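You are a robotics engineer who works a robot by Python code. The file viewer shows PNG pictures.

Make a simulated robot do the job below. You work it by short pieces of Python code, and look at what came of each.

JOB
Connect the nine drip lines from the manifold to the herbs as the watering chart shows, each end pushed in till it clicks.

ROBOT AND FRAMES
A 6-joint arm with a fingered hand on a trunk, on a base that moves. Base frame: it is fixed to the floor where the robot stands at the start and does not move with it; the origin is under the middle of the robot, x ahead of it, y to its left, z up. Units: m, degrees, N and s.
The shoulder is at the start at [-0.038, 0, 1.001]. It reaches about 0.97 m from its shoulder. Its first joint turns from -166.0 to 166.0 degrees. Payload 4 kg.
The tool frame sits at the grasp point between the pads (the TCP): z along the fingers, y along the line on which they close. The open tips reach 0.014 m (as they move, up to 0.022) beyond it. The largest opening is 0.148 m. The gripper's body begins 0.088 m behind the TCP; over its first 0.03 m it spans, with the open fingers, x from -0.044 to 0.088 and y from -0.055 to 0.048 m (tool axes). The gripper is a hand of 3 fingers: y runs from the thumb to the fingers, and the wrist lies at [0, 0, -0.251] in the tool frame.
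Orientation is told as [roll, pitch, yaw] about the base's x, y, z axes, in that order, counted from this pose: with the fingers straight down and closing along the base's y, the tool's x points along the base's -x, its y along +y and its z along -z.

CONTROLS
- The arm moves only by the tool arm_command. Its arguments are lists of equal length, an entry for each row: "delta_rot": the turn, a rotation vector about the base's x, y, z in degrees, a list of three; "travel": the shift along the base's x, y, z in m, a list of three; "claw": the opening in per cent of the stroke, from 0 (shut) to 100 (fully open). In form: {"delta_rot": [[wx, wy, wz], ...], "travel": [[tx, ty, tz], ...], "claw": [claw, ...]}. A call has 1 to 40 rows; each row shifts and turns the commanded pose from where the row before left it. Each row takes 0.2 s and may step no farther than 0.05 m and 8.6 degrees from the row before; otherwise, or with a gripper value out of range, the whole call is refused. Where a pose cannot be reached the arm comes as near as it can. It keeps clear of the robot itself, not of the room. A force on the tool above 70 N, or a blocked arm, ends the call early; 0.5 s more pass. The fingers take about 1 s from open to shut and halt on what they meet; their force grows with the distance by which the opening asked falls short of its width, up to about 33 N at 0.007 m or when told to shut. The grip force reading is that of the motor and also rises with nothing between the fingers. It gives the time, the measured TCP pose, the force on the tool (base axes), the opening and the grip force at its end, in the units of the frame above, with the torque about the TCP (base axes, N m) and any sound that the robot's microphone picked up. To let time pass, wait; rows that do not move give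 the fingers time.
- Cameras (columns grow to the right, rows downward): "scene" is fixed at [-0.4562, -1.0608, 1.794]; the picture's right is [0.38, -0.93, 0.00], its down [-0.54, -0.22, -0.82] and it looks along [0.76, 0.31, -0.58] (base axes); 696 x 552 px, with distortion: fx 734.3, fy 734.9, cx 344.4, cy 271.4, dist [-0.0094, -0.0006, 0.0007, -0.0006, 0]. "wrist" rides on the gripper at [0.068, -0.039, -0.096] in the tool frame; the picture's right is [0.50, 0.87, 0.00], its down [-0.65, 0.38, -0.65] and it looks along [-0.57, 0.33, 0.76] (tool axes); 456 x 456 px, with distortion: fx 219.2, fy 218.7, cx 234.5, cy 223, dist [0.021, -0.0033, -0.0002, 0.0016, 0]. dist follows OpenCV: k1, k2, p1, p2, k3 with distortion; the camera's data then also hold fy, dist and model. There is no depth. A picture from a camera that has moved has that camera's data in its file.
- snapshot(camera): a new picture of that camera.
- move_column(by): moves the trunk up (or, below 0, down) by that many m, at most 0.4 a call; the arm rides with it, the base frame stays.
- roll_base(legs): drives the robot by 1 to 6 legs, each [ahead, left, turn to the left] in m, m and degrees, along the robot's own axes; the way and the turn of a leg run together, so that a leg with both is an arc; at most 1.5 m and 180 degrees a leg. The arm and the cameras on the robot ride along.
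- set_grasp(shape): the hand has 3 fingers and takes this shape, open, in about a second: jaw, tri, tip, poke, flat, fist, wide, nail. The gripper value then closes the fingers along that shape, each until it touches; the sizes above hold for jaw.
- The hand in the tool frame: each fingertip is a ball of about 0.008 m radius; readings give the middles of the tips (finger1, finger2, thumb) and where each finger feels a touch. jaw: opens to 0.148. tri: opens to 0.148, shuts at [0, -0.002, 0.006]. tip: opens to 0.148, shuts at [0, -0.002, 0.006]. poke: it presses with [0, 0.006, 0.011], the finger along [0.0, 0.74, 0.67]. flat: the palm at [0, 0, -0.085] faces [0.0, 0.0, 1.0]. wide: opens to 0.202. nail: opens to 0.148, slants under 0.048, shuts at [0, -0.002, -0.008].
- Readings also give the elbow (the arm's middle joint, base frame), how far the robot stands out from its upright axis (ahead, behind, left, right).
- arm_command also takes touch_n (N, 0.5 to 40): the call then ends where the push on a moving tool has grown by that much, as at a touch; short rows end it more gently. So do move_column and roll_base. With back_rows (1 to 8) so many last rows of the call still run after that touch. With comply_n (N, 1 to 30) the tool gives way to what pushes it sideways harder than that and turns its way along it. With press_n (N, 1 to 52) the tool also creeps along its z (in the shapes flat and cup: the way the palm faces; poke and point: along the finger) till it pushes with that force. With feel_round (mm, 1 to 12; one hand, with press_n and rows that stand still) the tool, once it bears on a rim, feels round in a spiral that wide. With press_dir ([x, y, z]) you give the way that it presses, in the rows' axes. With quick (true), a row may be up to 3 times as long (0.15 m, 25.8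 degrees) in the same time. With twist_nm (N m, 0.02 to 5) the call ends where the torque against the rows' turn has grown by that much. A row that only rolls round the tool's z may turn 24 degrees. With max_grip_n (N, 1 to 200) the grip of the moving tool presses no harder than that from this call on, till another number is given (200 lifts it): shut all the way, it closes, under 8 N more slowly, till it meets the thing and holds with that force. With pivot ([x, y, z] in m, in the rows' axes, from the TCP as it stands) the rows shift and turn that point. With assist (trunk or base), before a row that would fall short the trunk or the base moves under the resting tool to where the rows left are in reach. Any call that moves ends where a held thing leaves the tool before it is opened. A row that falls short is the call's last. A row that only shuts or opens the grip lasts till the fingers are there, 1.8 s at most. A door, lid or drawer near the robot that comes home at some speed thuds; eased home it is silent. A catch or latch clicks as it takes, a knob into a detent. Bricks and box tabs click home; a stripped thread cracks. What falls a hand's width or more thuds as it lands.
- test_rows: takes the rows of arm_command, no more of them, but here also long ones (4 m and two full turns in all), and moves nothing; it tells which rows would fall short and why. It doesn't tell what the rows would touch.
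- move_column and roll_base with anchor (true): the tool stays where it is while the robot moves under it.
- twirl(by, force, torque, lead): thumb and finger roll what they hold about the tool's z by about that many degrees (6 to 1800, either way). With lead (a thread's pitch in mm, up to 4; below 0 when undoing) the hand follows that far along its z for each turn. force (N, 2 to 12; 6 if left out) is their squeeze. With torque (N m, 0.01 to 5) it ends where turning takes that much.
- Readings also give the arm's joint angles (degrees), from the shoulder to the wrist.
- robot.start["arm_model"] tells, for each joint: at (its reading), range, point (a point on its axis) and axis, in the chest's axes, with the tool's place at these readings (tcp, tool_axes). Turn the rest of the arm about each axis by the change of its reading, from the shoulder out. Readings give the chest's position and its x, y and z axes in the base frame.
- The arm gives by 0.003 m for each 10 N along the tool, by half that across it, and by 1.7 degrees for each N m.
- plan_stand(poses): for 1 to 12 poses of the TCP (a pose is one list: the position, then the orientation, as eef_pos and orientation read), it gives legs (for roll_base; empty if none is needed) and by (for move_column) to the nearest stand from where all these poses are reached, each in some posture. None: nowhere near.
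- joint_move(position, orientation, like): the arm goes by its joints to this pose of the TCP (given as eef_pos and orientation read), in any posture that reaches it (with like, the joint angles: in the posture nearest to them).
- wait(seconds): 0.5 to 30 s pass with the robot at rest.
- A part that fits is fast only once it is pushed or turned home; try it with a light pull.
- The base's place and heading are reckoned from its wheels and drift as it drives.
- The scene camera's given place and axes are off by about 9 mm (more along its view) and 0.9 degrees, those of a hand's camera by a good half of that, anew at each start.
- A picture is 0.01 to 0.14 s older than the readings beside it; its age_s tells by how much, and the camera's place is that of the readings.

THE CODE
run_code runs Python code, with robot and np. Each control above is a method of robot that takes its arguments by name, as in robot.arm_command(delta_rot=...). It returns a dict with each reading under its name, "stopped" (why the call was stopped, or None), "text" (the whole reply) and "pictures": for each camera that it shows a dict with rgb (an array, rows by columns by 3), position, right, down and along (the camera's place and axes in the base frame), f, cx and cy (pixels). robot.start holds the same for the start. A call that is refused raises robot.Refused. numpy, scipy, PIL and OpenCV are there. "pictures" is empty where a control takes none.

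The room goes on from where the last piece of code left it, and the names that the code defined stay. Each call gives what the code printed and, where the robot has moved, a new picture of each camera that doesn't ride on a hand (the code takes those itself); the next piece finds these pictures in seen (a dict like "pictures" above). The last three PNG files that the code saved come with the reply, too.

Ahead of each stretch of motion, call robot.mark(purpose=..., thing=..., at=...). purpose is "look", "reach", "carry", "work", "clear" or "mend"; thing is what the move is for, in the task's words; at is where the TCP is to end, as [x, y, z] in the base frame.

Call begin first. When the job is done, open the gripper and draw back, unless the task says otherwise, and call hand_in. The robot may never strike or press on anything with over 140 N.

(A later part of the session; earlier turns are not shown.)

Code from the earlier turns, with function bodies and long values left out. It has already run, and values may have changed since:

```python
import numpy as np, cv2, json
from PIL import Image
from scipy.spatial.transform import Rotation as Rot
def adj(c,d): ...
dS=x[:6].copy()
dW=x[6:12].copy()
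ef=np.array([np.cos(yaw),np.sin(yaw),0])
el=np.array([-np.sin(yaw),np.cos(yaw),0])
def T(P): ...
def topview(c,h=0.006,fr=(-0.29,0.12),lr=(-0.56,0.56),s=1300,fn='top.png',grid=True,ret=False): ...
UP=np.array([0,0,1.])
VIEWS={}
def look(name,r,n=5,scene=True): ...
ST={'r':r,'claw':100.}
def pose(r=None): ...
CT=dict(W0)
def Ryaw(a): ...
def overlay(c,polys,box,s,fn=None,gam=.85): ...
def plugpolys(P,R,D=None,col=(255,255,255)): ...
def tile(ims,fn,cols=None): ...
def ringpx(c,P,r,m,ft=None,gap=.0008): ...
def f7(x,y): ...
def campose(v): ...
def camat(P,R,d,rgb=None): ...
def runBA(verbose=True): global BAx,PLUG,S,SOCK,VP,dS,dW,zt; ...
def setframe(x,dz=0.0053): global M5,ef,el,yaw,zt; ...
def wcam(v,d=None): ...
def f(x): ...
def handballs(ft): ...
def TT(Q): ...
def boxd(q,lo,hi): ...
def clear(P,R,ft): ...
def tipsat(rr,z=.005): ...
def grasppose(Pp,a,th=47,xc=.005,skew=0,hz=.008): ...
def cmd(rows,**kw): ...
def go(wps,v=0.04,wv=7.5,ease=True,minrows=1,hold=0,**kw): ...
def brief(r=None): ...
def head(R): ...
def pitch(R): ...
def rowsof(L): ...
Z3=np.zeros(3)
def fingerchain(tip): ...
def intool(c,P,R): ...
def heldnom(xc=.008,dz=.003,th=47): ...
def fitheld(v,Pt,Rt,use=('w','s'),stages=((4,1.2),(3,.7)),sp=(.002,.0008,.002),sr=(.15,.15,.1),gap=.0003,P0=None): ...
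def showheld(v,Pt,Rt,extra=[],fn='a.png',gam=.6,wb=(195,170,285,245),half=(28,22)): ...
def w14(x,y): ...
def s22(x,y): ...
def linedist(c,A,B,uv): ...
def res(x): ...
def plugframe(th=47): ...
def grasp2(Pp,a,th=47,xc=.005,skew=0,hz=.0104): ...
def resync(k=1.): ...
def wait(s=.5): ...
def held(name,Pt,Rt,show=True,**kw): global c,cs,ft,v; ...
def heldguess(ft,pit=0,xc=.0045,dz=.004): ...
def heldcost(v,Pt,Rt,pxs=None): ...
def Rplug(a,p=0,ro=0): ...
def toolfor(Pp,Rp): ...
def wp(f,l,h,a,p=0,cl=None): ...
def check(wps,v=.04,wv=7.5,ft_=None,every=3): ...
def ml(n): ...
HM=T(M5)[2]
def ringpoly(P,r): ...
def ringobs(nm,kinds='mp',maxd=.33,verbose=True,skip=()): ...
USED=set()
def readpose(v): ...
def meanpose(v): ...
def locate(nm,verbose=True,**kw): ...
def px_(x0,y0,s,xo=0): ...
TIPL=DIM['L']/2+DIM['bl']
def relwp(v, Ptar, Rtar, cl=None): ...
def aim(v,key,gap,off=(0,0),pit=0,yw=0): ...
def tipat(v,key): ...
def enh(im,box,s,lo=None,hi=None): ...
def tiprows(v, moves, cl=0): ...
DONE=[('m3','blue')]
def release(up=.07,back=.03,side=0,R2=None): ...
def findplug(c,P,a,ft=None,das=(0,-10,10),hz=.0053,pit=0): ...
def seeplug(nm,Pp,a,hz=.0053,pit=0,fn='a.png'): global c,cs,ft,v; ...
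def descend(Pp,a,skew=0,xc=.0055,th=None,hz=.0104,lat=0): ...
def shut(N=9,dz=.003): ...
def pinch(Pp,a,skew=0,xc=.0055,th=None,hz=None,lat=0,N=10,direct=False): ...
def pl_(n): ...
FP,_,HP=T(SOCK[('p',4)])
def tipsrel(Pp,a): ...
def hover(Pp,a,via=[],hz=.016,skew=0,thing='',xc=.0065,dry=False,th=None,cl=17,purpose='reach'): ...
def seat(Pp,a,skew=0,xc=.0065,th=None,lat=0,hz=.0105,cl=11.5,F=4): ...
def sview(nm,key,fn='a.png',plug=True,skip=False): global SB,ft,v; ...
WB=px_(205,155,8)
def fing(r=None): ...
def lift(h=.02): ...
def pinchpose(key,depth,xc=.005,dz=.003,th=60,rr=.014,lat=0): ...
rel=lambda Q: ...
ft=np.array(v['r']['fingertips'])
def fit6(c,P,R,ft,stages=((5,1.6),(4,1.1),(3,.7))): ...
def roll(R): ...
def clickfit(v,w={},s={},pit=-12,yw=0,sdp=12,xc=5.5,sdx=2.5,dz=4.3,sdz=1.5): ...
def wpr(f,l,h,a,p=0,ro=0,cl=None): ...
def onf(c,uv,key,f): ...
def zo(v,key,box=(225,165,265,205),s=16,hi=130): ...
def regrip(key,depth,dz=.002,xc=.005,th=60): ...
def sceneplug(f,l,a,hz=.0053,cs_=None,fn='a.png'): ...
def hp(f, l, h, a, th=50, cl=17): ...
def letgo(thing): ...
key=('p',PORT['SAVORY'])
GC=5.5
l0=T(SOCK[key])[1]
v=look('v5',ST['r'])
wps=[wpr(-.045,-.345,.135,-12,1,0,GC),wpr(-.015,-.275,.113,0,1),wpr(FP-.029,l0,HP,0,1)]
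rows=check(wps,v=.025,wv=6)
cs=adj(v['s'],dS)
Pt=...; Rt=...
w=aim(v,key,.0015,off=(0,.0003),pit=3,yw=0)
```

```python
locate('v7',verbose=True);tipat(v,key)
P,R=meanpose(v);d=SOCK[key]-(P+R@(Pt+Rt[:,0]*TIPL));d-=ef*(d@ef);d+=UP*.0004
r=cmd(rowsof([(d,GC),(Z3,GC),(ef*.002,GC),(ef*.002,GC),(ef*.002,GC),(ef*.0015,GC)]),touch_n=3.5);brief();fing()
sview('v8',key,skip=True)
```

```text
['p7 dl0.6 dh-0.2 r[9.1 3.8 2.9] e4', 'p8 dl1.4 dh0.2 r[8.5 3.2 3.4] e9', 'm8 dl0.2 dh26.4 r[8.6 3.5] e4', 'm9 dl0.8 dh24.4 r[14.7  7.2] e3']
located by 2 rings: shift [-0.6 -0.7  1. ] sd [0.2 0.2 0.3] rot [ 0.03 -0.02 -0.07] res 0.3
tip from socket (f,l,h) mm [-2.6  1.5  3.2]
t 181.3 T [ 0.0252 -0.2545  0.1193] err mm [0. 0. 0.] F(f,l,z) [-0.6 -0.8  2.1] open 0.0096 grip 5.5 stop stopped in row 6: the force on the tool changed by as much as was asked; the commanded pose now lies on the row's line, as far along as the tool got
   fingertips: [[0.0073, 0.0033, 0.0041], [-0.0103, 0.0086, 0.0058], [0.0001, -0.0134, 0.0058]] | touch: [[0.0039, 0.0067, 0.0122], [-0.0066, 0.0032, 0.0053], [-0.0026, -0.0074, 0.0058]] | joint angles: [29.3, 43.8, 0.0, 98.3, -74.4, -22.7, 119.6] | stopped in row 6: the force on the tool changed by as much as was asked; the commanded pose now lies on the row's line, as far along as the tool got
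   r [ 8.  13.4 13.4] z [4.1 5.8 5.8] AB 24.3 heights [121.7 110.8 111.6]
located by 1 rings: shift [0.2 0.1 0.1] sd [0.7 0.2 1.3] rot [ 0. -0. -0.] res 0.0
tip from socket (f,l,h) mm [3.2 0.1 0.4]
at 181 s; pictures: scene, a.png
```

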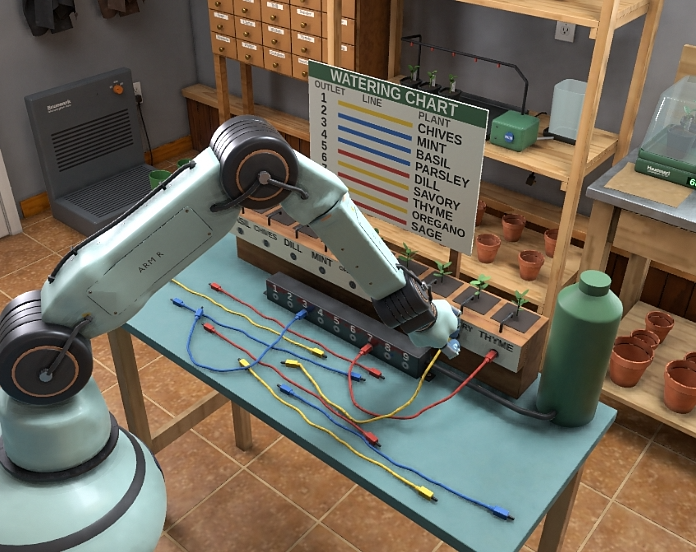

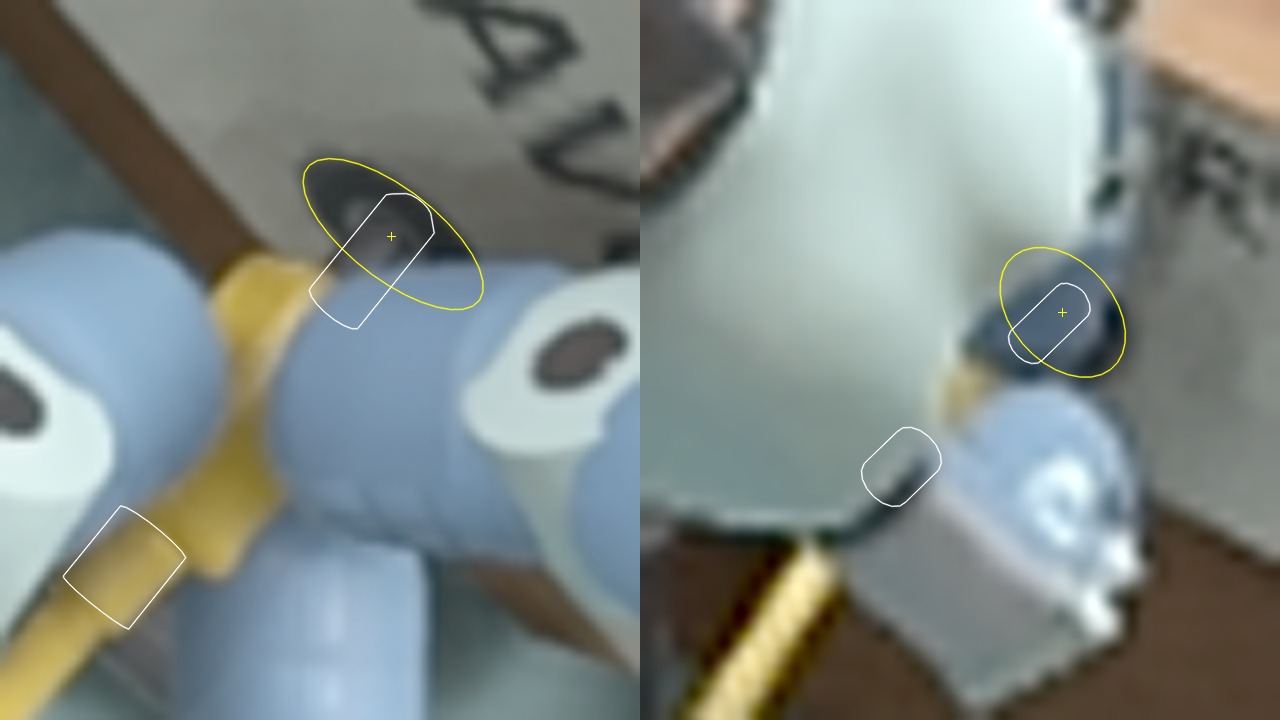

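```python
def pushhome(piv=8,first=.002,n=4,dz=0,dl=0,cl=5,F=15):
    P,R=pose(ST['r']);ft=np.array(ST['r']['fingertips']);ab=R@((ft[1]+ft[2])/2);L=[]
    for i in range(2):
        w=-el*piv/2;ab2=Rot.from_rotvec(w,degrees=True).apply(ab);L.append((ab-ab2+ef*first/2+UP*dz/2+el*dl/2,cl,w));ab=ab2
    r=cmd(rowsof(L+[(ef*.003,cl)]*n),touch_n=F,max_grip_n=16);brief();fing();return r
r=pushhome(dz=.0005)
sview('v9',key,skip=True,plug=False)
P,R=meanpose(v);print('tips rel socket',((TT(P+ft@R.T)-T(SOCK[key]))*1e3).round(1))
```

```text
t 182.9 T [ 0.0336 -0.2529  0.1201] err mm [-3.8  2.8  0.3] F(f,l,z) [-11.2  -0.4   4.7] open 0.011 grip 12.7 stop None
   fingertips: [[0.0041, 0.0018, 0.0017], [-0.0095, 0.0078, 0.0052], [0.0, -0.0119, 0.0051]] | touch: [[-0.0009, 0.0038, 0.0102], [-0.0069, 0.0028, 0.005], [-0.0018, -0.0083, 0.0048]] | joint angles: [29.9, 45.7, 0.0, 100.2, -56.2, -30.2, 101.5] | heard: snap
   r [ 4.5 12.3 11.9] z [1.7 5.2 5.1] AB 21.9 heights [122.5 112.4 113.3]
located by 1 rings: shift [-0.  -0.3 -0.1] sd [0.8 0.2 1.3] rot [-0.  0. -0.] res 0.0
tip from socket (f,l,h) mm [13.   0.2  5.6]
tips rel socket [[-13.9   0.1  14.9]
 [-17.7 -10.7   4.8]
 [-17.1  11.2   5.7]]
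at 183 s; pictures: scene, a.png
```

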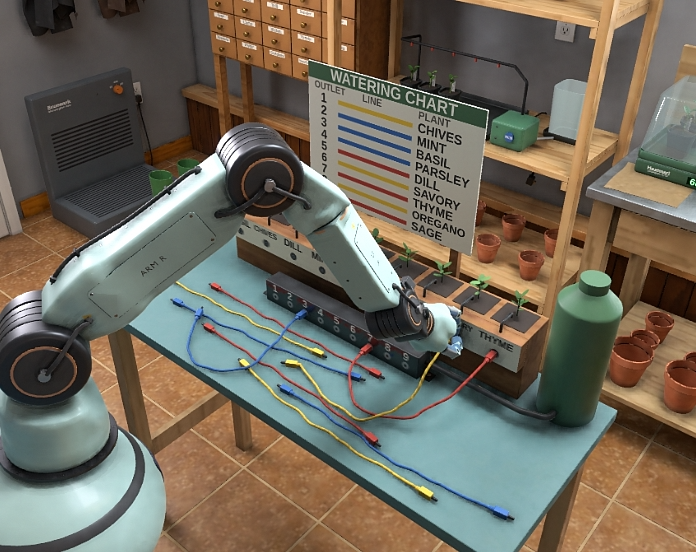

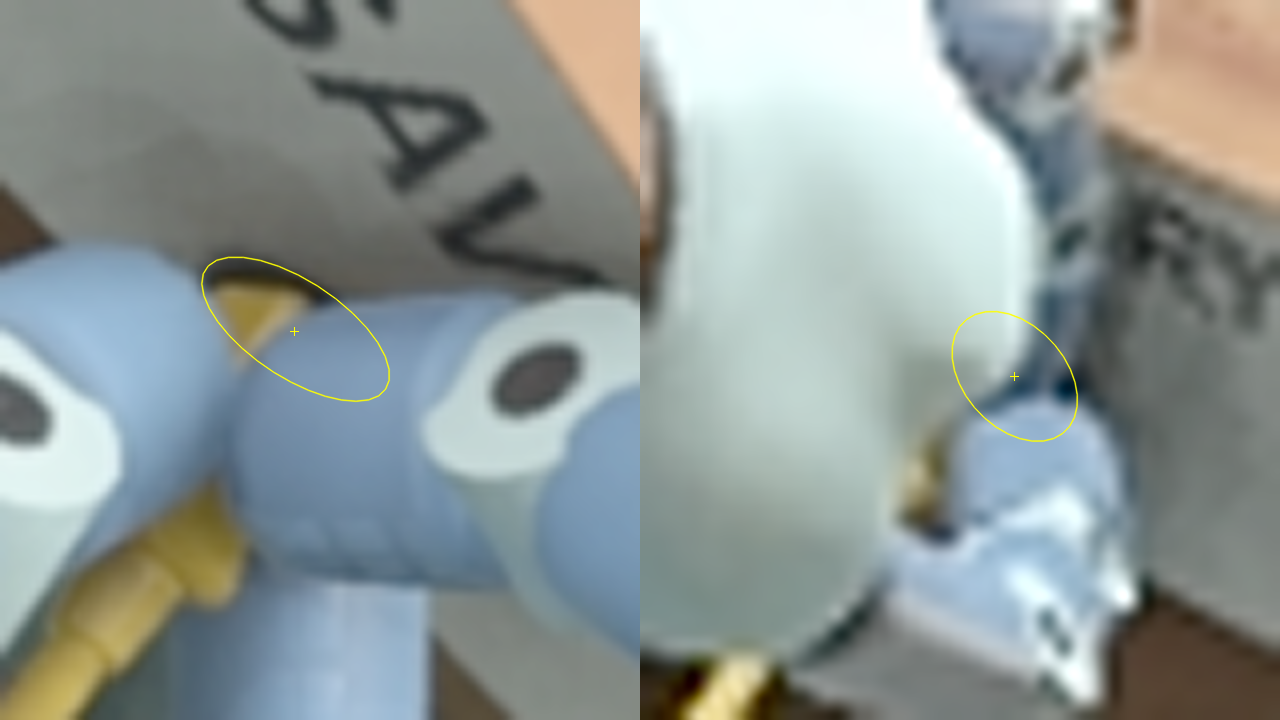

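```python
USED.add(key);DONE.append('SAVORY yellow')
cs=adj(v['s'],dS)
Pp,a=sceneplug(-.128,.01,115,cs_=cs)
topview(cs,fr=(-.26,0),lr=(-.3,.16),s=2800,fn='top.png')
```

```text
plug [-0.1287  0.0078  0.0053] head 120.7 e 16.2
at 183 s; pictures: a.png, top.png
```

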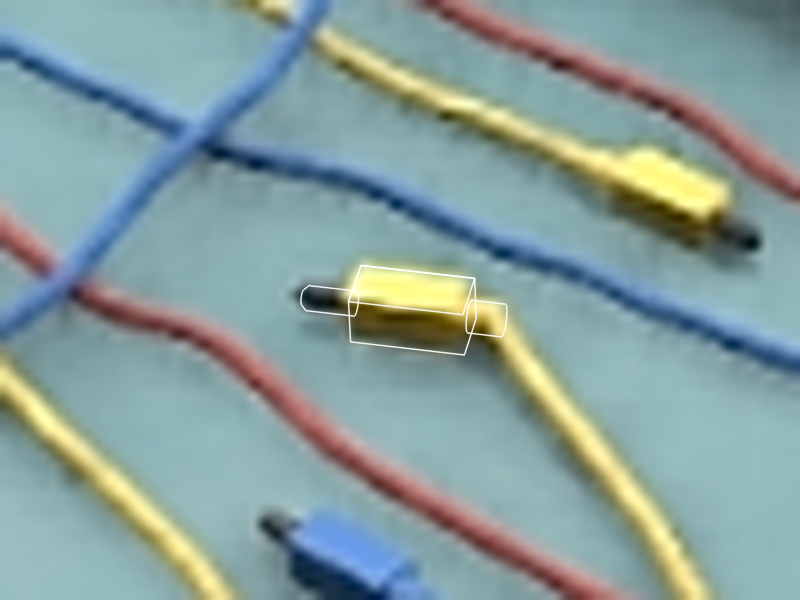

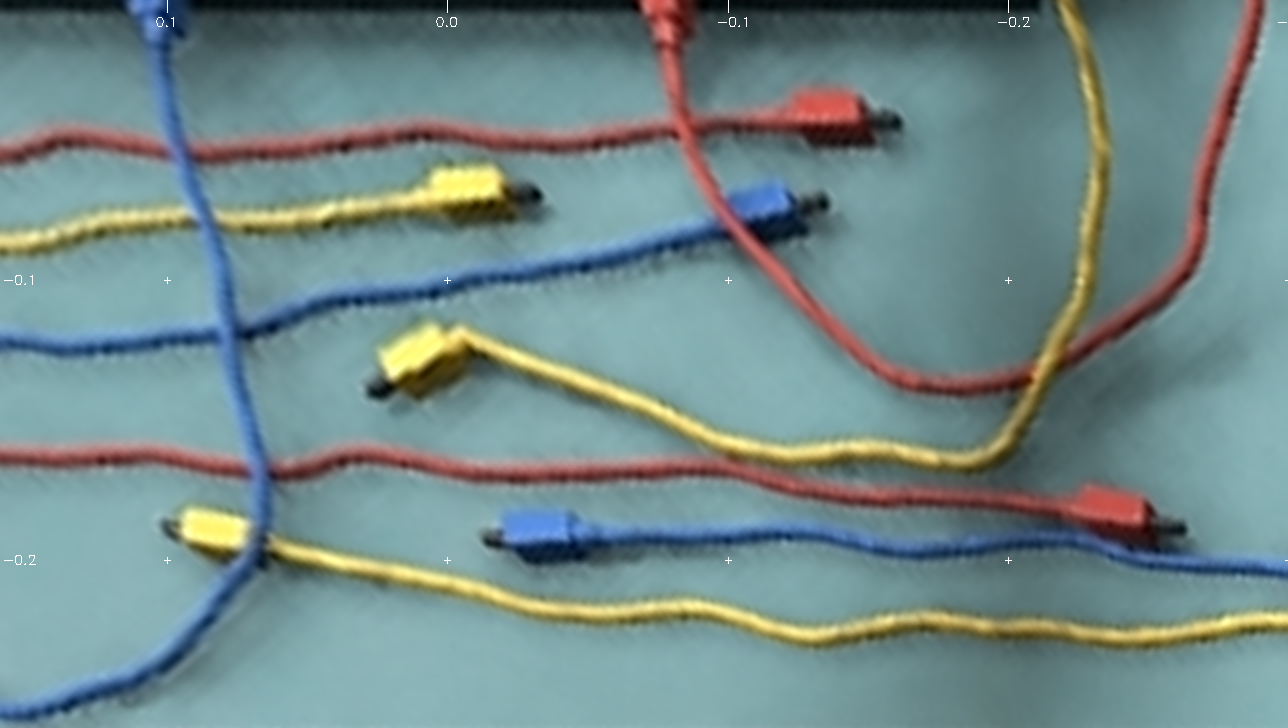

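```python
def letgo(thing):
    robot.mark(purpose='clear',thing=thing,at=list(ST['cmd'][0]-ef*.02+UP*.04))
    P,R=pose(ST['r']);back=max(0,(ST['cmd'][0]-P)@ef)
    r=cmd(rowsof([(-ef*(back+.0003),ST['claw']),(Z3,14),(Z3,14),(-ef*.001,14)]));brief();return r
via=[hp(.012,-.255,.14,0,52,16),hp(-.09,-.16,.18,45,50),hp(-.127,-.005,.12,105,45)]
hover(Pp,a,via=via,dry=True,th=43,skew=-7)
```

```text
rows 19 min [  15.   34.    0.   85. -145.  -72.   87.] max [ 39.  58.   0. 110. -55. -31. 102.] step 11.2 ikerr 0.0000 {'planter': (-1.1, 'f12', 1), 'plants': (7.0, 'f12', 1), 'table': (15.1, 'f22', 19)}
at grasp {'table': (np.float64(0.2), 'f22')}
at 183 s; pictures: none, as the robot has not moved
```

```python
def letgo(thing):
    robot.mark(purpose='clear',thing=thing,at=list(ST['cmd'][0]-ef*.02+UP*.04))
    P,R=pose(ST['r']);back=max(0,(ST['cmd'][0]-P)@ef)
    r=cmd(rowsof([(-ef*(back+.0003),ST['claw']),(Z3,14),(-ef*.002,15),(-ef*.005,16)]));brief();fing();return r
r=letgo('yellow line at SAVORY')
hover(Pp,a,via=via,th=43,skew=-7,thing='other plug of the yellow SAVORY line')
Pp,a=seeplug('w1',Pp,a);q=tipsrel(Pp,a)
Image.fromarray(cv2.resize(v['w']['rgb'],None,fx=2,fy=2,interpolation=cv2.INTER_CUBIC)).save('w.png')
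```

```text
t 184.9 T [ 0.0263 -0.2531  0.1187] err mm [ 0.4  1.3 -1.1] F(f,l,z) [-0.5 -0.7 -0.4] open 0.0253 grip 0.0 stop None
   fingertips: [[0.0174, 0.0103, 0.0051], [-0.0157, 0.0106, 0.0066], [0.0004, -0.02, 0.005]] | touch: [[0.0252, 0.0094, 0.0106], -, -] | joint angles: [30.3, 45.2, 0.0, 102.0, -55.0, -31.2, 99.7]
   r [20.2 18.9 20. ] z [5.1 6.6 5. ] AB 34.6 heights [130.9 106.5 109.9]
rows 19 min [  15.   34.    0.   85. -145.  -72.   87.] max [ 39.  58.   0. 109. -55. -32. 103.] step 11.0 ikerr 0.0000 {'planter': (5.5, 'f12', 1), 'plants': (13.5, 'f12', 1), 'table': (15.1, 'f22', 19)}
at grasp {'table': (np.float64(0.2), 'f22')}
t 189.2 T [-0.1283  0.0051  0.0332] err mm [-1.8 -0.2 -2.5] F(f,l,z) [ 1.1 -0.7  0.2] open 0.0264 grip 0.0 stop None
   fingertips: [[0.0174, 0.0103, 0.0051], [-0.0168, 0.01, 0.0065], [0.0001, -0.0211, 0.0053]] | joint angles: [15.4, 57.5, 0.0, 85.1, -144.2, -67.6, 86.8]
plug [-0.1301  0.0108  0.0053] head 118.5 e 10.1 shift [-1.4  3.   0. ]
tips rel plug [[12.7, -1.8, 38.0], [-9.6, -16.2, 16.4], [-7.7, 19.2, 17.3]]
at 189 s; pictures: scene, a.png, w.png
```

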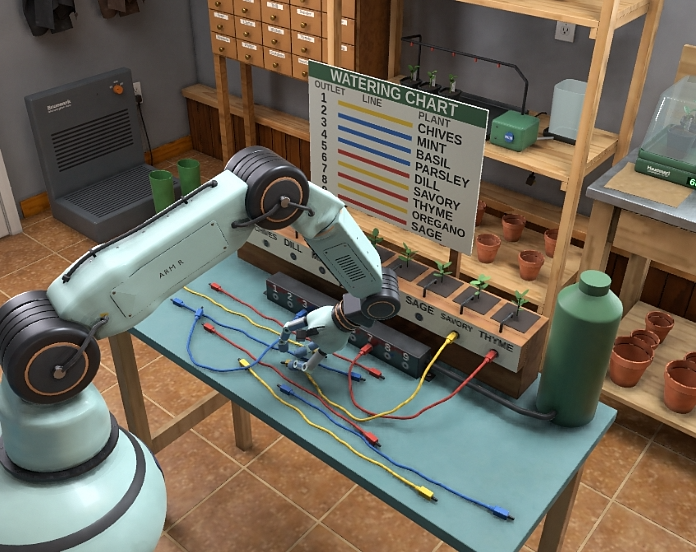

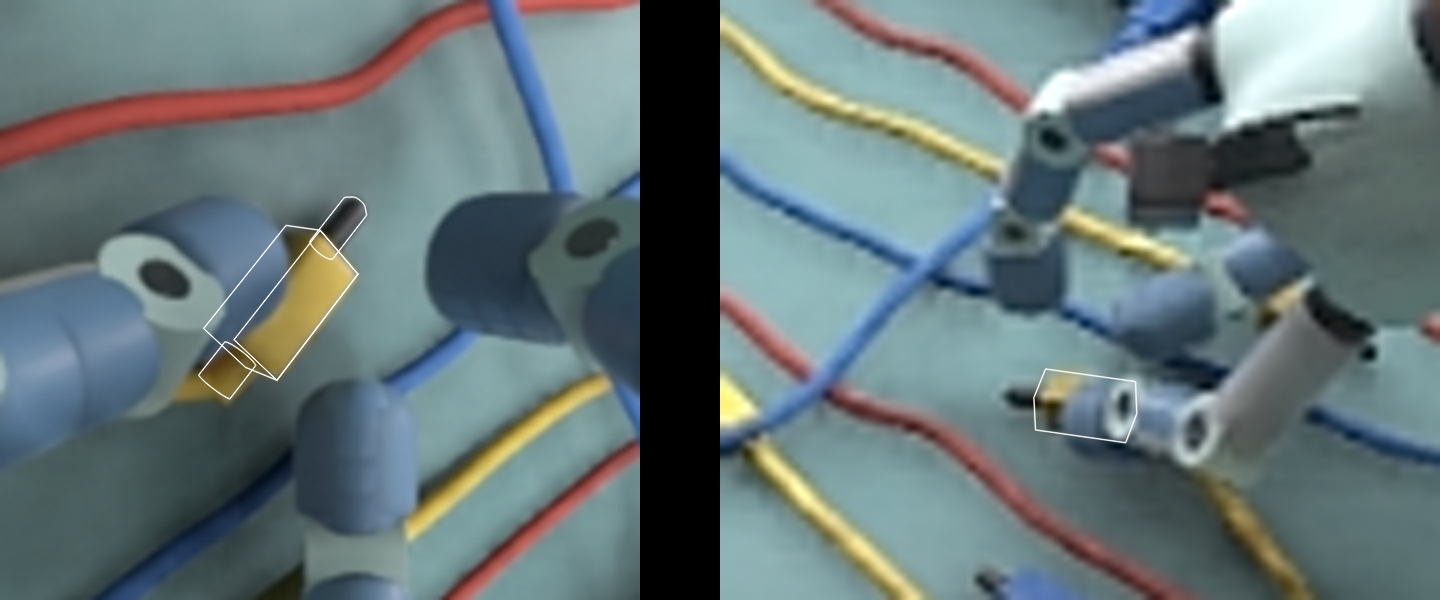

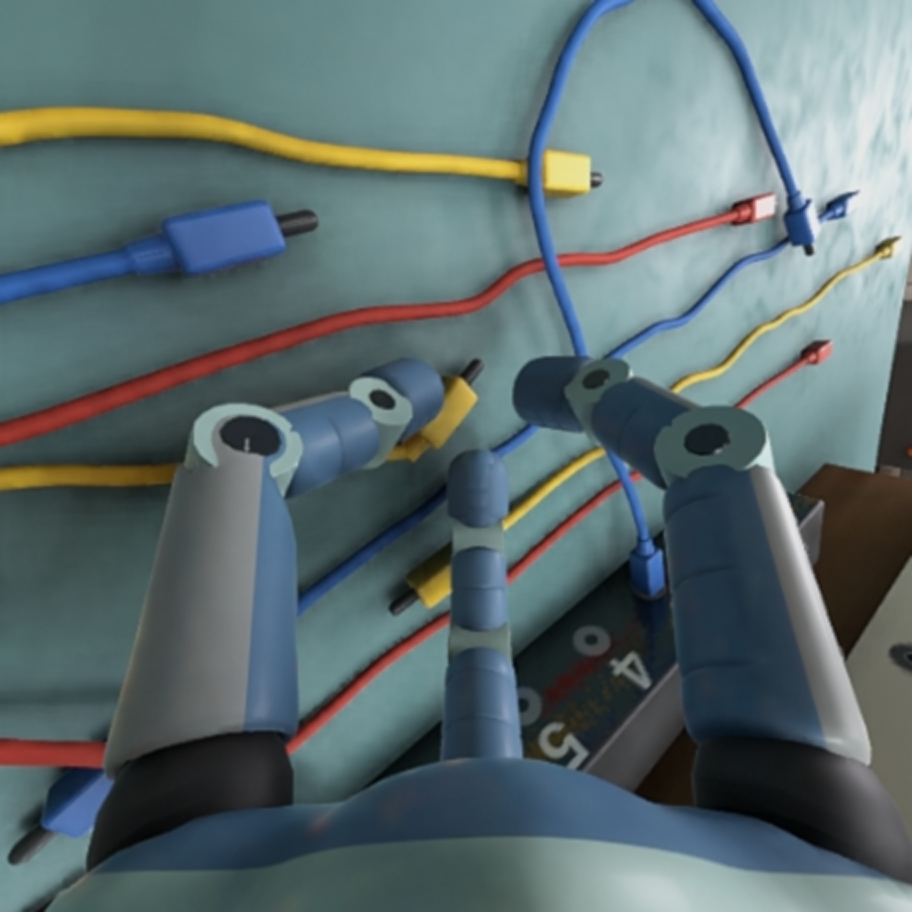

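```python
def pick(nm,Pp,a,thing,to,th=47,skew=0,xc=.0065,lh=.02,hz=.0105,lim=6.5):
    global v,Pt,Rt,GC
    resync();GC=6.3
    r=seat(Pp,a,th=th,skew=skew,cl=10.5,xc=xc,hz=hz);fing()
    v=look(nm+'a',ST['r'],n=2,scene=False);q=tipsrel(Pp,a)
    if not(q[1:,2].max()<lim and abs(q[1,1]+q[2,1])<5.5):
        print('NOT SEATED');overlay(wcam(v),plugpolys(Pp,Rplug(a)),(170,150,300,270),6,'a.png');return False
    return close(nm,thing,to,th,lh)
def close(nm,thing,to,th=47,lh=.02):
    global v,Pt,Rt,GC
    r=cmd(rowsof([(-UP*.0008,GC)]+[(Z3,GC)]*3),max_grip_n=7);brief();fing()
    robot.mark(purpose='carry',thing=thing,at=list(SOCK[to]-ef*.03+UP*.01))
    r=lift(lh)
    Pt,Rt=heldguess(r['fingertips'],47-th,.006,.0047);Pt,Rt=held(nm+'b',Pt,Rt,sp=(.002,.001,.0015),sr=(.05,.3,.1));return True
key=('m',5)
pick('w2',Pp,a,'yellow SAVORY line to outlet 6',key,th=43,skew=-4)
```

```text
t 191.6 T [-0.126   0.0076  0.019 ] err mm [0. 0. 0.] F(f,l,z) [0.1 0.2 1.4] open 0.0158 grip 3.5 stop None
   fingertips: [[0.009, 0.0054, 0.0021], [-0.0114, 0.0069, 0.0057], [0.0006, -0.0153, 0.0048]] | touch: [-, [-0.008, 0.0014, 0.005], [-0.0027, -0.0104, 0.0073]] | joint angles: [14.9, 59.6, 0.0, 83.1, -144.7, -67.7, 86.3]
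   r [10.5 13.3 15.3] z [2.1 5.7 4.8] AB 25.3 heights [24.6 10.2 10.9]
tips rel plug [[5.1, -3.0, 19.2], [-5.6, -13.4, 4.8], [-4.9, 11.8, 5.5]]
t 192.5 T [-0.126   0.0071  0.0189] err mm [-0.1 -0.4  0.7] F(f,l,z) [-0.6 -0.4  2.8] open 0.0139 grip 7.2 stop None
   fingertips: [[0.0052, 0.0025, 0.0016], [-0.0095, 0.0077, 0.0053], [0.0002, -0.0136, 0.0051]] | touch: [[0.0004, 0.0049, 0.0101], [-0.0078, 0.0018, 0.0052], [-0.0029, -0.0097, 0.0071]] | joint angles: [14.9, 59.7, 0.0, 83.1, -144.7, -67.7, 86.3]
   r [ 5.8 12.2 13.6] z [1.6 5.3 5.1] AB 23.4 heights [21.7 11.8 10.9]
t 193.7 T [-0.1274  0.0084  0.0371] err mm [-1.1  1.2 -1.1] F(f,l,z) [-0.8 -0.5 -0.3] open 0.0134 grip 7.2 stop None
   fingertips: [[0.0047, 0.0027, 0.0007], [-0.0095, 0.0077, 0.0053], [0.0002, -0.0136, 0.0051]] | touch: [-, [-0.0081, 0.0016, 0.0049], [-0.0019, -0.0097, 0.0059]] | joint angles: [14.9, 57.2, 0.0, 84.7, -144.9, -68.3, 86.8]
   r [ 5.4 12.2 13.6] z [0.7 5.3 5.1] AB 23.4 heights [40.3 30.1 29.1]
fit e 14.2 [-0.2984 -0.8203] in hand [ 7.5 -0.4 -2.6] rpy [-0.2 -8.   6.8] tips [  1.5  -0.2  16.6  -4.6 -10.8   6.7  -3.6  12.5   5.7]
held at [-0.1287  0.0122  0.0235] head 121.4 pitch 3.8 roll -0.1
at 194 s; pictures: scene, a.png
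```

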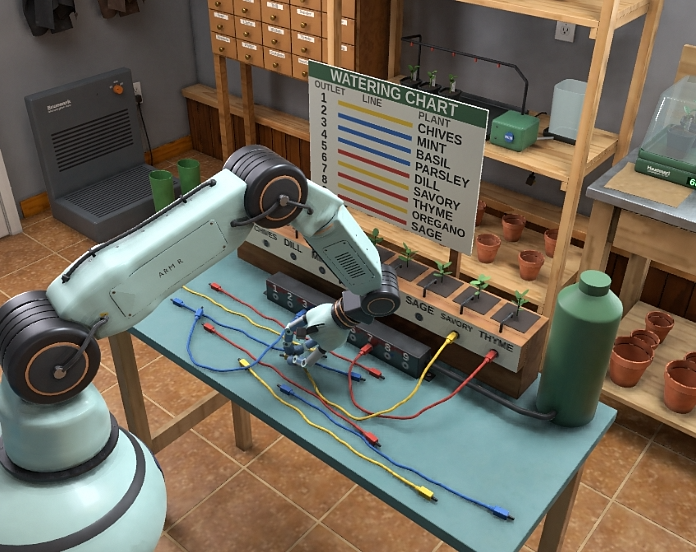

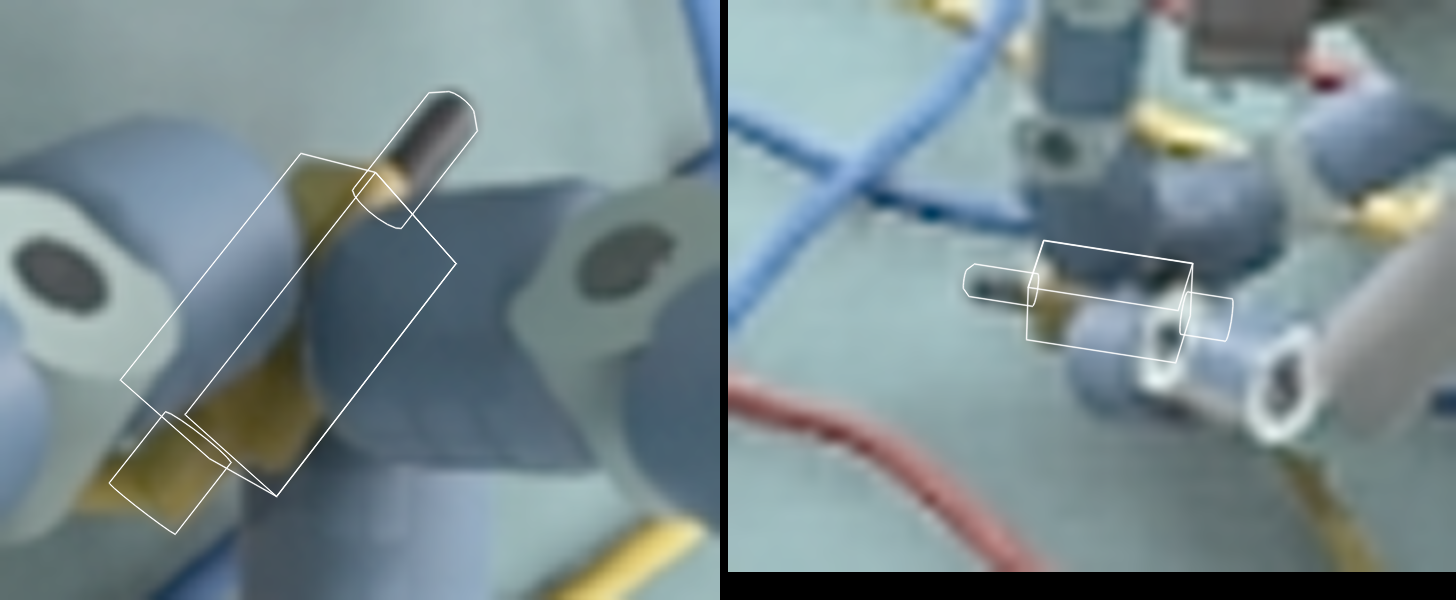

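```python
resync();l0=T(SOCK[key])[1]
wps=[wpr(-.115,.0,.04,90,2),wpr(-.075,-.032,.036,35,1),wpr(-.031,l0,HM+.0005,0,1)]
rows=check(wps,v=.025,wv=7.5)
r=cmd(rows);brief();fing()
sview('w3',key)
```

```text
rows 18 min [   4.   43.    0.   87. -143.  -66.   61.] max [ 21.  56.   0. 123.   2. -30.  91.] step 12.3 ikerr 0.0000 {'table': (18.5, 'th2', 18), 'man': (15.3, 'f11', 18)}
t 197.7 T [-0.0348 -0.0438  0.0351] err mm [-0.3  0.8 -0.5] F(f,l,z) [-0.7  0.3  0.1] open 0.0141 grip 7.0 stop None
   fingertips: [[0.0042, 0.0018, 0.0015], [-0.0112, 0.0063, 0.0052], [0.0002, -0.0136, 0.0051]] | touch: [-, [-0.0079, 0.0019, 0.0042], [-0.0028, -0.0087, 0.005]] | joint angles: [4.3, 45.0, 0.0, 119.9, 1.5, -30.6, 61.6]
   r [ 4.5 12.9 13.6] z [1.5 5.2 5.1] AB 22.9 heights [36.9 26.8 27.1]
located by 3 rings: shift [-0.  -0.6 -0.2] sd [0.2 0.1 0.3] rot [ 0.11 -0.03 -0.1 ] res 0.9
tip from socket (f,l,h) mm [-8.1 -0.3  0.7]
at 198 s; pictures: scene, a.png
```

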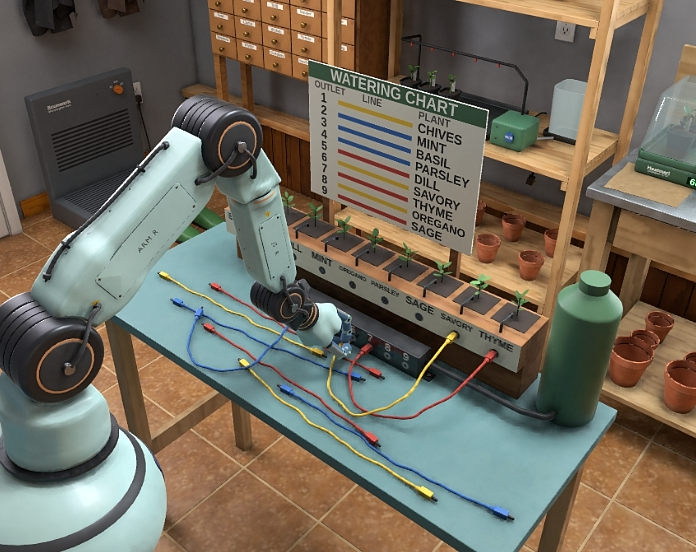

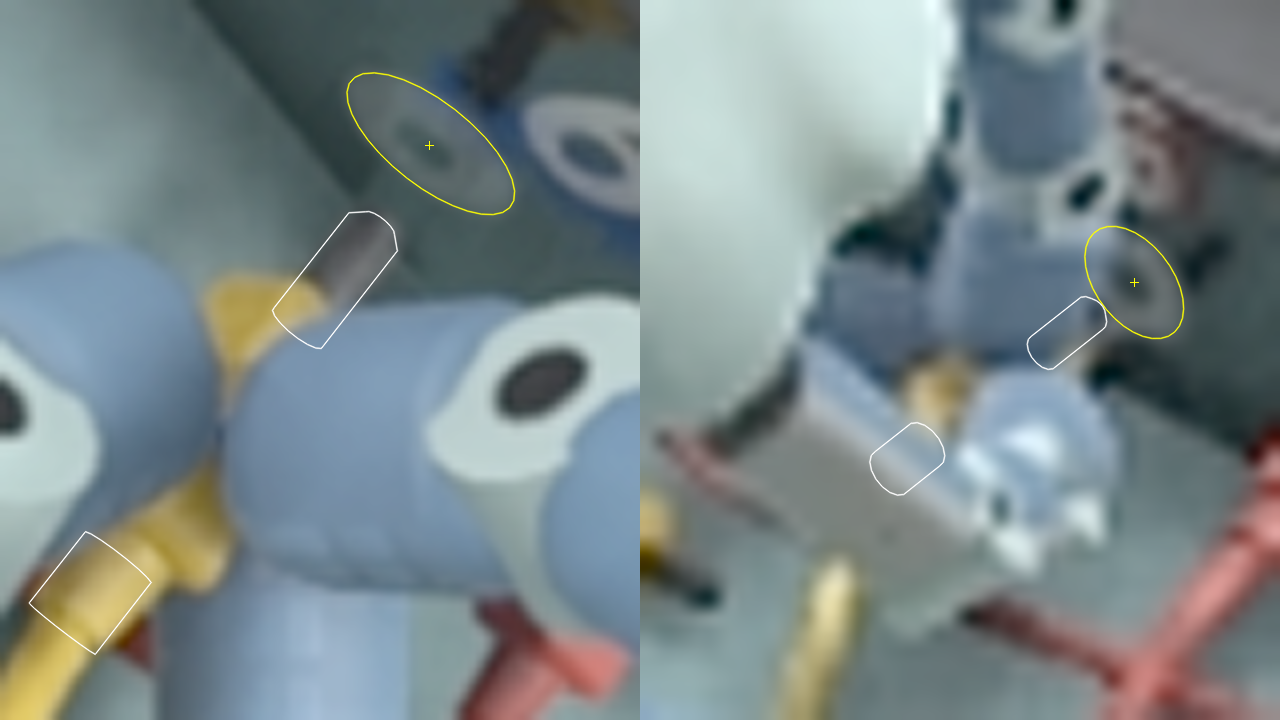

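```python
def mirror(c,key):
    M=np.eye(3)-2*np.outer(ef,ef);m=dict(c);m['position']=SOCK[key]+M@(c['position']-SOCK[key])
    for k in('right','down','along'): m[k]=M@np.array(c[k])
    return m
def relq(Q,key): q=Q-SOCK[key];return (np.array([q@ef,q@el,q[2]])*1e3).round(1)
c=wcam(v);cs=adj(v['s'],dS);P,R=meanpose(v);Pw,Rw=P+R@Pt,R@Rt
tile([overlay(dict(c,rgb=enh(c['rgb'],(0,0,456,456),1,lo=10,hi=130)),plugpolys(Pw,Rw)[2:3],(235,145,285,195),13,gam=1),overlay(dict(mirror(c,key),rgb=enh(c['rgb'],(0,0,456,456),1,lo=10,hi=130)),plugpolys(Pw,Rw)[2:3],(235,145,285,195),13,gam=1)],'b.png')
```

```text
at 198 s; pictures: b.png
```

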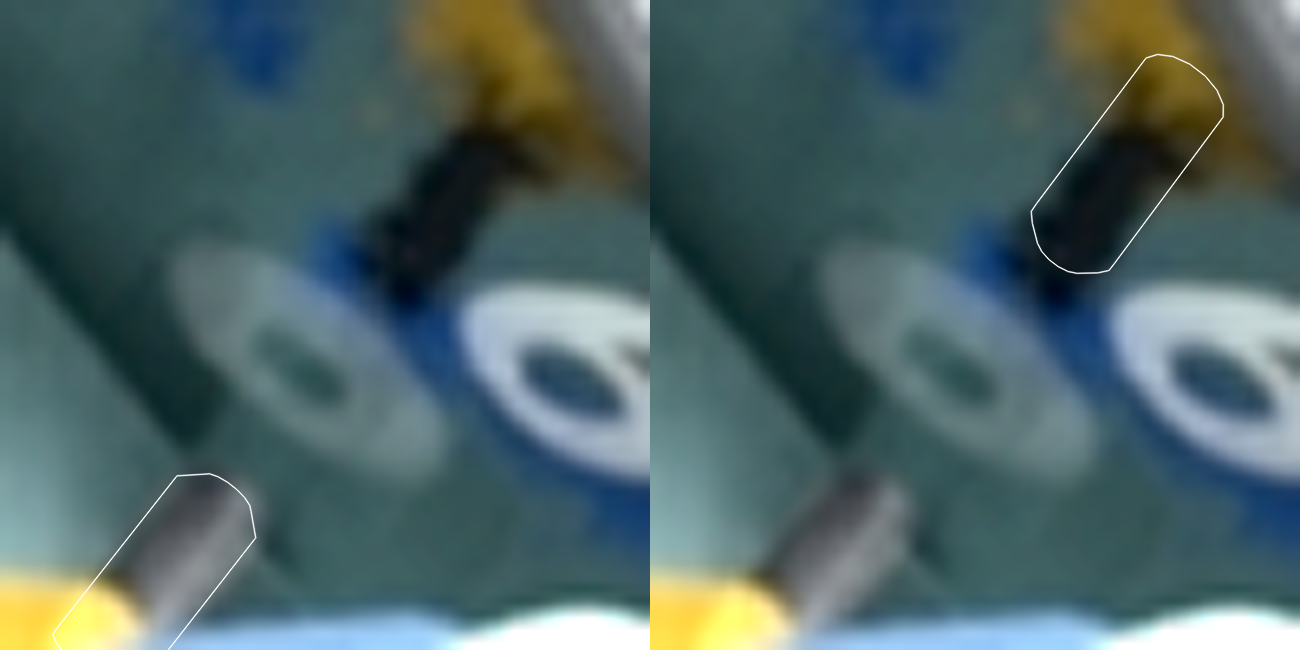

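```python
def alongray(d):
    global Pt
    e=Pt-adj(CT,dW)['position'];Pt=Pt+e/np.linalg.norm(e)*d
alongray(.001);tipat(v,key)
robot.mark(purpose='work',thing='yellow SAVORY line into outlet 6',at=list(SOCK[key]-ef*.015+UP*.01))
w=aim(v,key,.002,off=(0,.0004),pit=1.5,yw=0)
r=go([(w[0],w[1],GC)],v=.004,wv=3);brief();fing()
sview('w4',key)
```

```text
tip from socket (f,l,h) mm [-7.9 -0.8 -0.1]
t 198.5 T [-0.0285 -0.0436  0.0345] err mm [ 0.  -0.  -1.5] F(f,l,z) [-0.7  0.3  0.2] open 0.0142 grip 7.2 stop None
   fingertips: [[0.0042, 0.0018, 0.0015], [-0.0112, 0.0063, 0.0052], [0.0002, -0.0136, 0.0051]] | touch: [-, [-0.0082, 0.0013, 0.0047], [-0.003, -0.0098, 0.0053]] | joint angles: [4.2, 45.3, 0.0, 118.6, 1.6, -29.6, 61.4]
   r [ 4.5 12.9 13.6] z [1.5 5.2 5.1] AB 22.9 heights [36.3 26.2 26.5]
located by 3 rings: shift [ 0.9 -0.3 -0.2] sd [0.2 0.1 0.3] rot [ 0.06 -0.02  0.04] res 1.1
tip from socket (f,l,h) mm [-0.9 -0.7 -0.3]
at 198 s; pictures: scene, a.png
```

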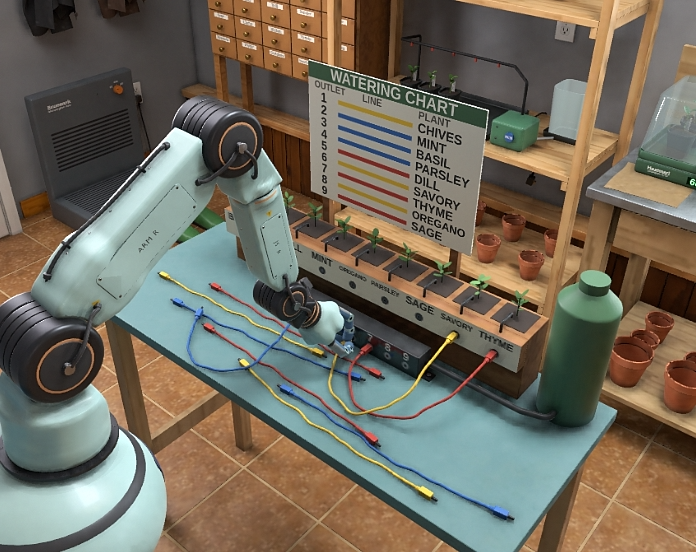

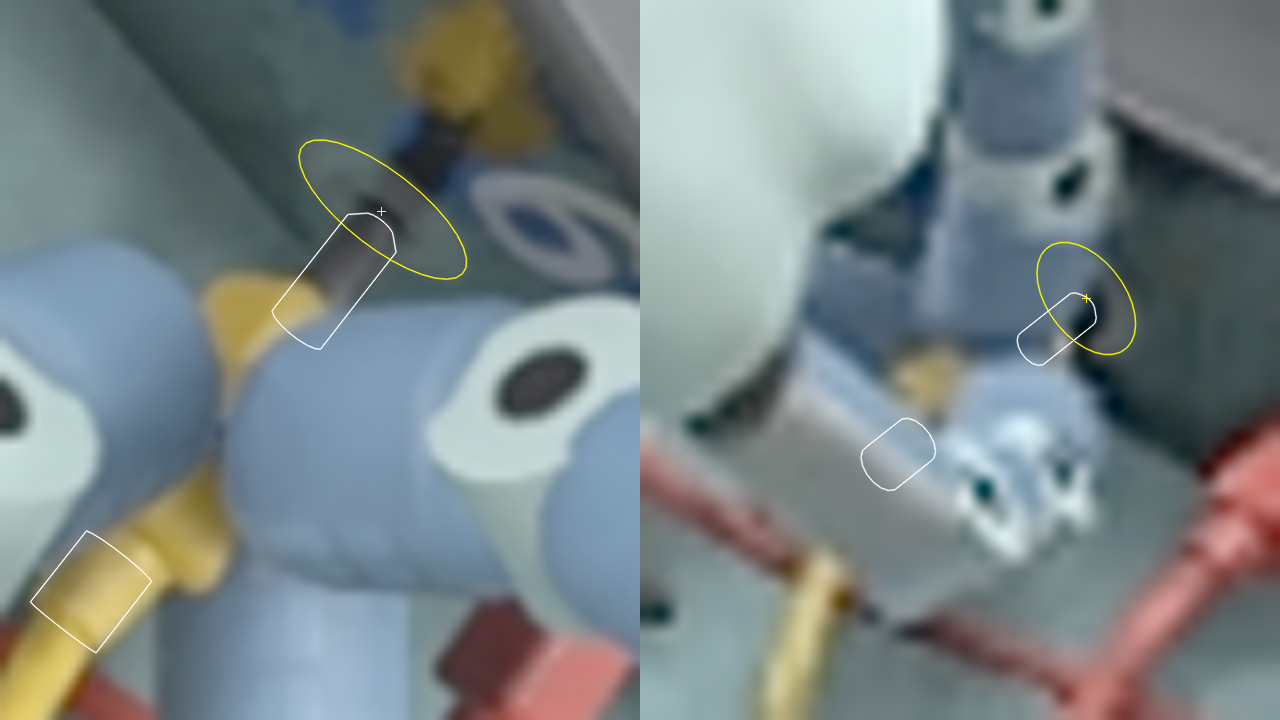

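```python
def slidein(nm,key,up=.0004,depth=.005,F=3.5):
    P,R=meanpose(v);d=SOCK[key]-(P+R@(Pt+Rt[:,0]*TIPL));gap=d@ef;d-=ef*gap;d+=UP*up
    n=int(np.ceil((gap+depth)/.002));L=[(ef*(gap+depth)/n,GC)]*n
    L=([(d,GC)] if np.linalg.norm(d)>.0003 else [])+L
    r=cmd(rowsof(L),touch_n=F);brief();fing();sview(nm,key,skip=True);return r
r=slidein('w5',key)
```

```text
t 199.7 T [-0.0277 -0.0429  0.0369] err mm [0. 0. 0.] F(f,l,z) [-0.9  1.2  0.5] open 0.0129 grip 6.7 stop stopped in row 4: the force on the tool changed by as much as was asked; the commanded pose now lies on the row's line, as far along as the tool got
   fingertips: [[0.0042, 0.0018, 0.0015], [-0.0107, 0.0058, 0.0048], [0.0002, -0.0136, 0.0051]] | touch: [-, [-0.0079, 0.0008, 0.0049], [-0.0028, -0.0088, 0.0052]] | joint angles: [4.0, 45.2, 0.0, 118.5, 1.8, -29.5, 61.3] | stopped in row 4: the force on the tool changed by as much as was asked; the commanded pose now lies on the row's line, as far along as the tool got
   r [ 4.5 12.2 13.6] z [1.5 4.8 5.1] AB 22.3 heights [38.7 29.  28.9]
located by 2 rings: shift [-0.  -0.9  0.4] sd [0.2 0.2 0.4] rot [ 0.01 -0.01 -0.03] res 0.1
tip from socket (f,l,h) mm [-0.5  0.4  1.4]
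at 200 s; pictures: scene, a.png
```

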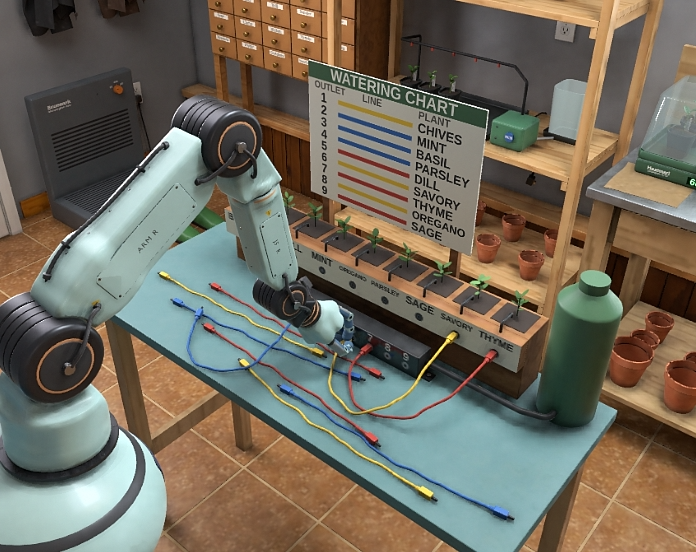

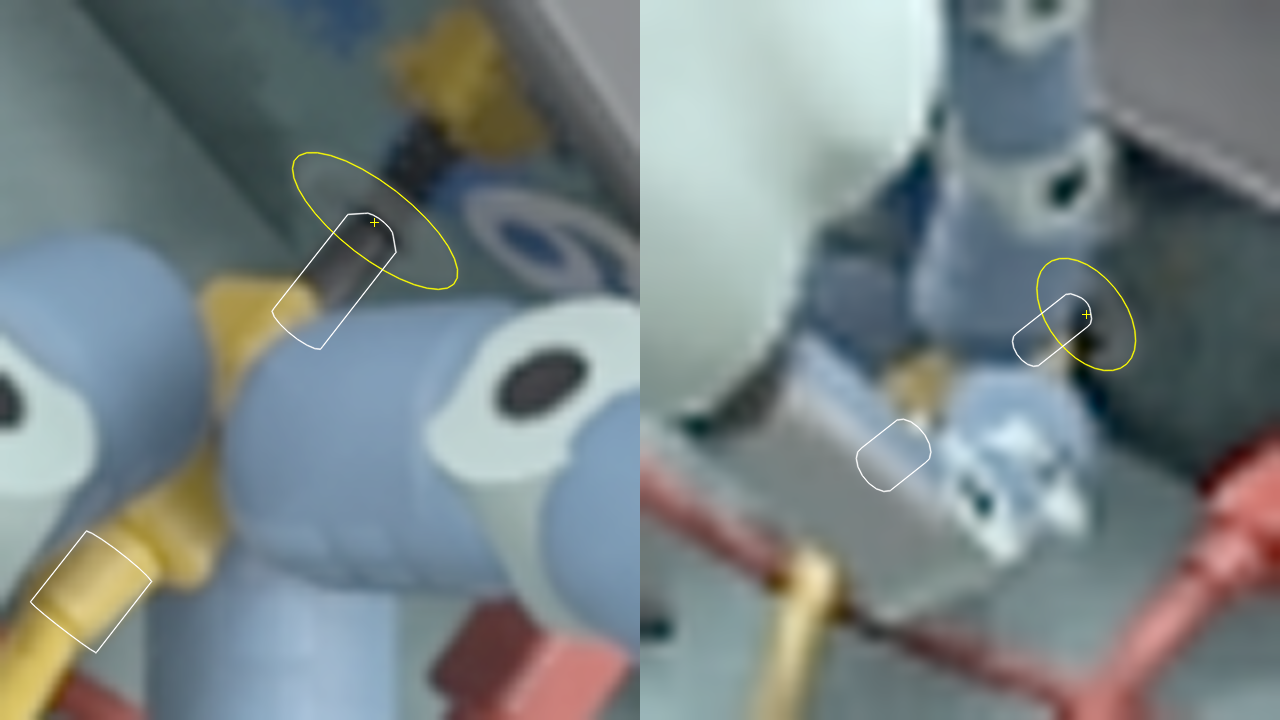

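```python
tile([zo(VIEWS['w4'],key,box=(230,160,270,200)),zo(v,key,box=(230,160,270,200))],'b.png');print(ST['r']['text'])
```

```text
time: 199.7
eef_pos: [0.6429, -0.6105, 0.8358]
orientation: [22.1, 34.4, -167.9]
ft_force: [-0.5, 1.4, 0.5]
moment: [0.0, 0.04, -0.01]
opening: 0.0129
gripper_force: 6.7
shape: jaw
fingertips: [[0.0042, 0.0018, 0.0015], [-0.0107, 0.0058, 0.0048], [0.0002, -0.0136, 0.0051]]
touch: [-, [-0.0079, 0.0008, 0.0049], [-0.0028, -0.0088, 0.0052]]
joint angles: [4.0, 45.2, 0.0, 118.5, 1.8, -29.5, 61.3]
elbow: [0.3993, -0.5054, 1.3591]
joints allow a turn about the tool's z of: [110.0, -230.0]
trunk travel left (down, up): [-0.3, 0.017]
robot x, y, heading: [0.1235, -0.399, -17.6]
stands out: [0.582, 0.26, 0.364, 0.26]
chest position: [0.0804, -0.3827, 1.1559]
chest axes: [[0.9486, -0.3006, -0.0986], [0.3021, 0.9533, 0.0], [0.094, -0.0298, 0.9951]]
stopped in row 4: the force on the tool changed by as much as was asked; the commanded pose now lies on the row's line, as far along as the tool got
at 200 s; pictures: b.png
```

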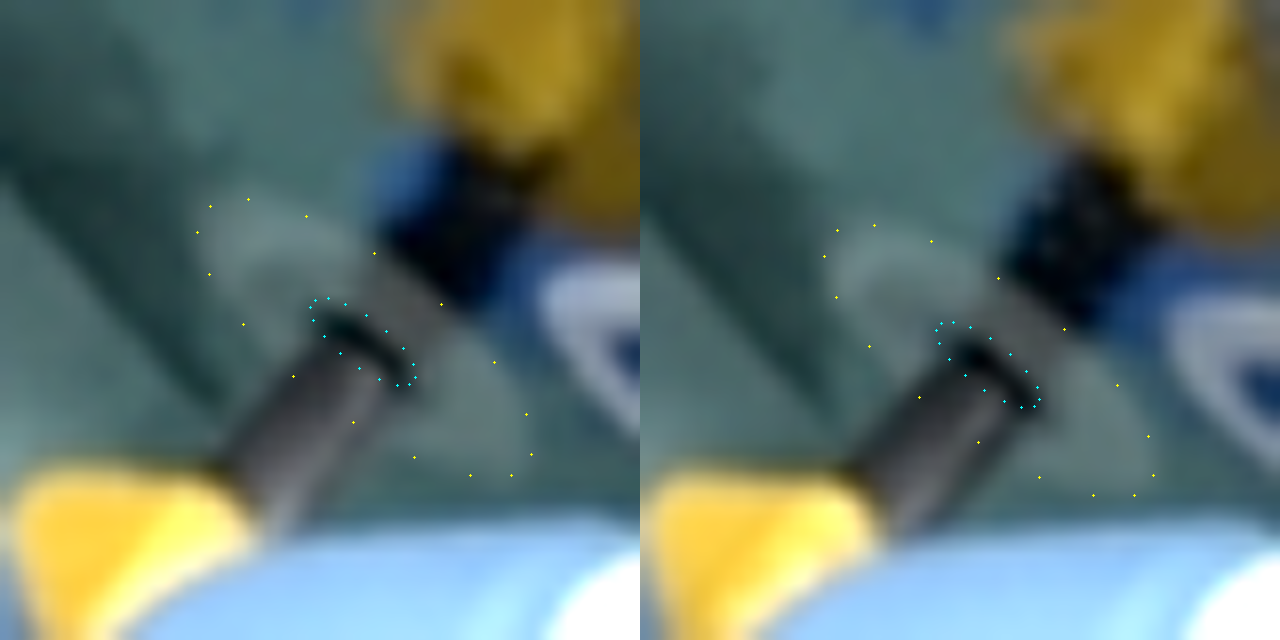

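```python
print(onf(wcam(v),px_(230,160,16,640)(980,385),key,0))
r=cmd(rowsof([(el*.001+UP*.0006,GC),(ef*.002,GC),(ef*.002,GC),(ef*.002,GC)]),touch_n=5);brief();fing();sview('w6',key,skip=True)
tile([zo(VIEWS['w5'],key,box=(230,160,270,200)),zo(v,key,box=(230,160,270,200))],'b.png')
```

```text
[-0.  -1.5 -1.9]
t 201.2 T [-0.0254 -0.0429  0.0369] err mm [0. 0. 0.] F(f,l,z) [ 0.6 -0.6  0.4] open 0.0118 grip 7.0 stop stopped in row 4: the force on the tool changed by as much as was asked; the commanded pose now lies on the row's line, as far along as the tool got
   fingertips: [[0.0037, 0.0028, 0.0026], [-0.0098, 0.0056, 0.0047], [0.0, -0.0119, 0.0035]] | touch: [[0.0017, -0.0018, 0.0067], [-0.0092, 0.002, 0.0062], [-0.0017, -0.0075, 0.0049]] | joint angles: [4.0, 45.0, 0.0, 118.4, 1.9, -29.2, 61.3] | stopped in row 4: the force on the tool changed by as much as was asked; the commanded pose now lies on the row's line, as far along as the tool got
   r [ 4.6 11.3 11.9] z [2.6 4.7 3.5] AB 20.1 heights [37.9 29.5 30.5]
located by 2 rings: shift [0.5 0.2 0.7] sd [0.2 0.2 0.4] rot [ 0.02 -0.01 -0.03] res 0.1
tip from socket (f,l,h) mm [0.9 0.6 2.7]
at 201 s; pictures: scene, a.png, b.png
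```

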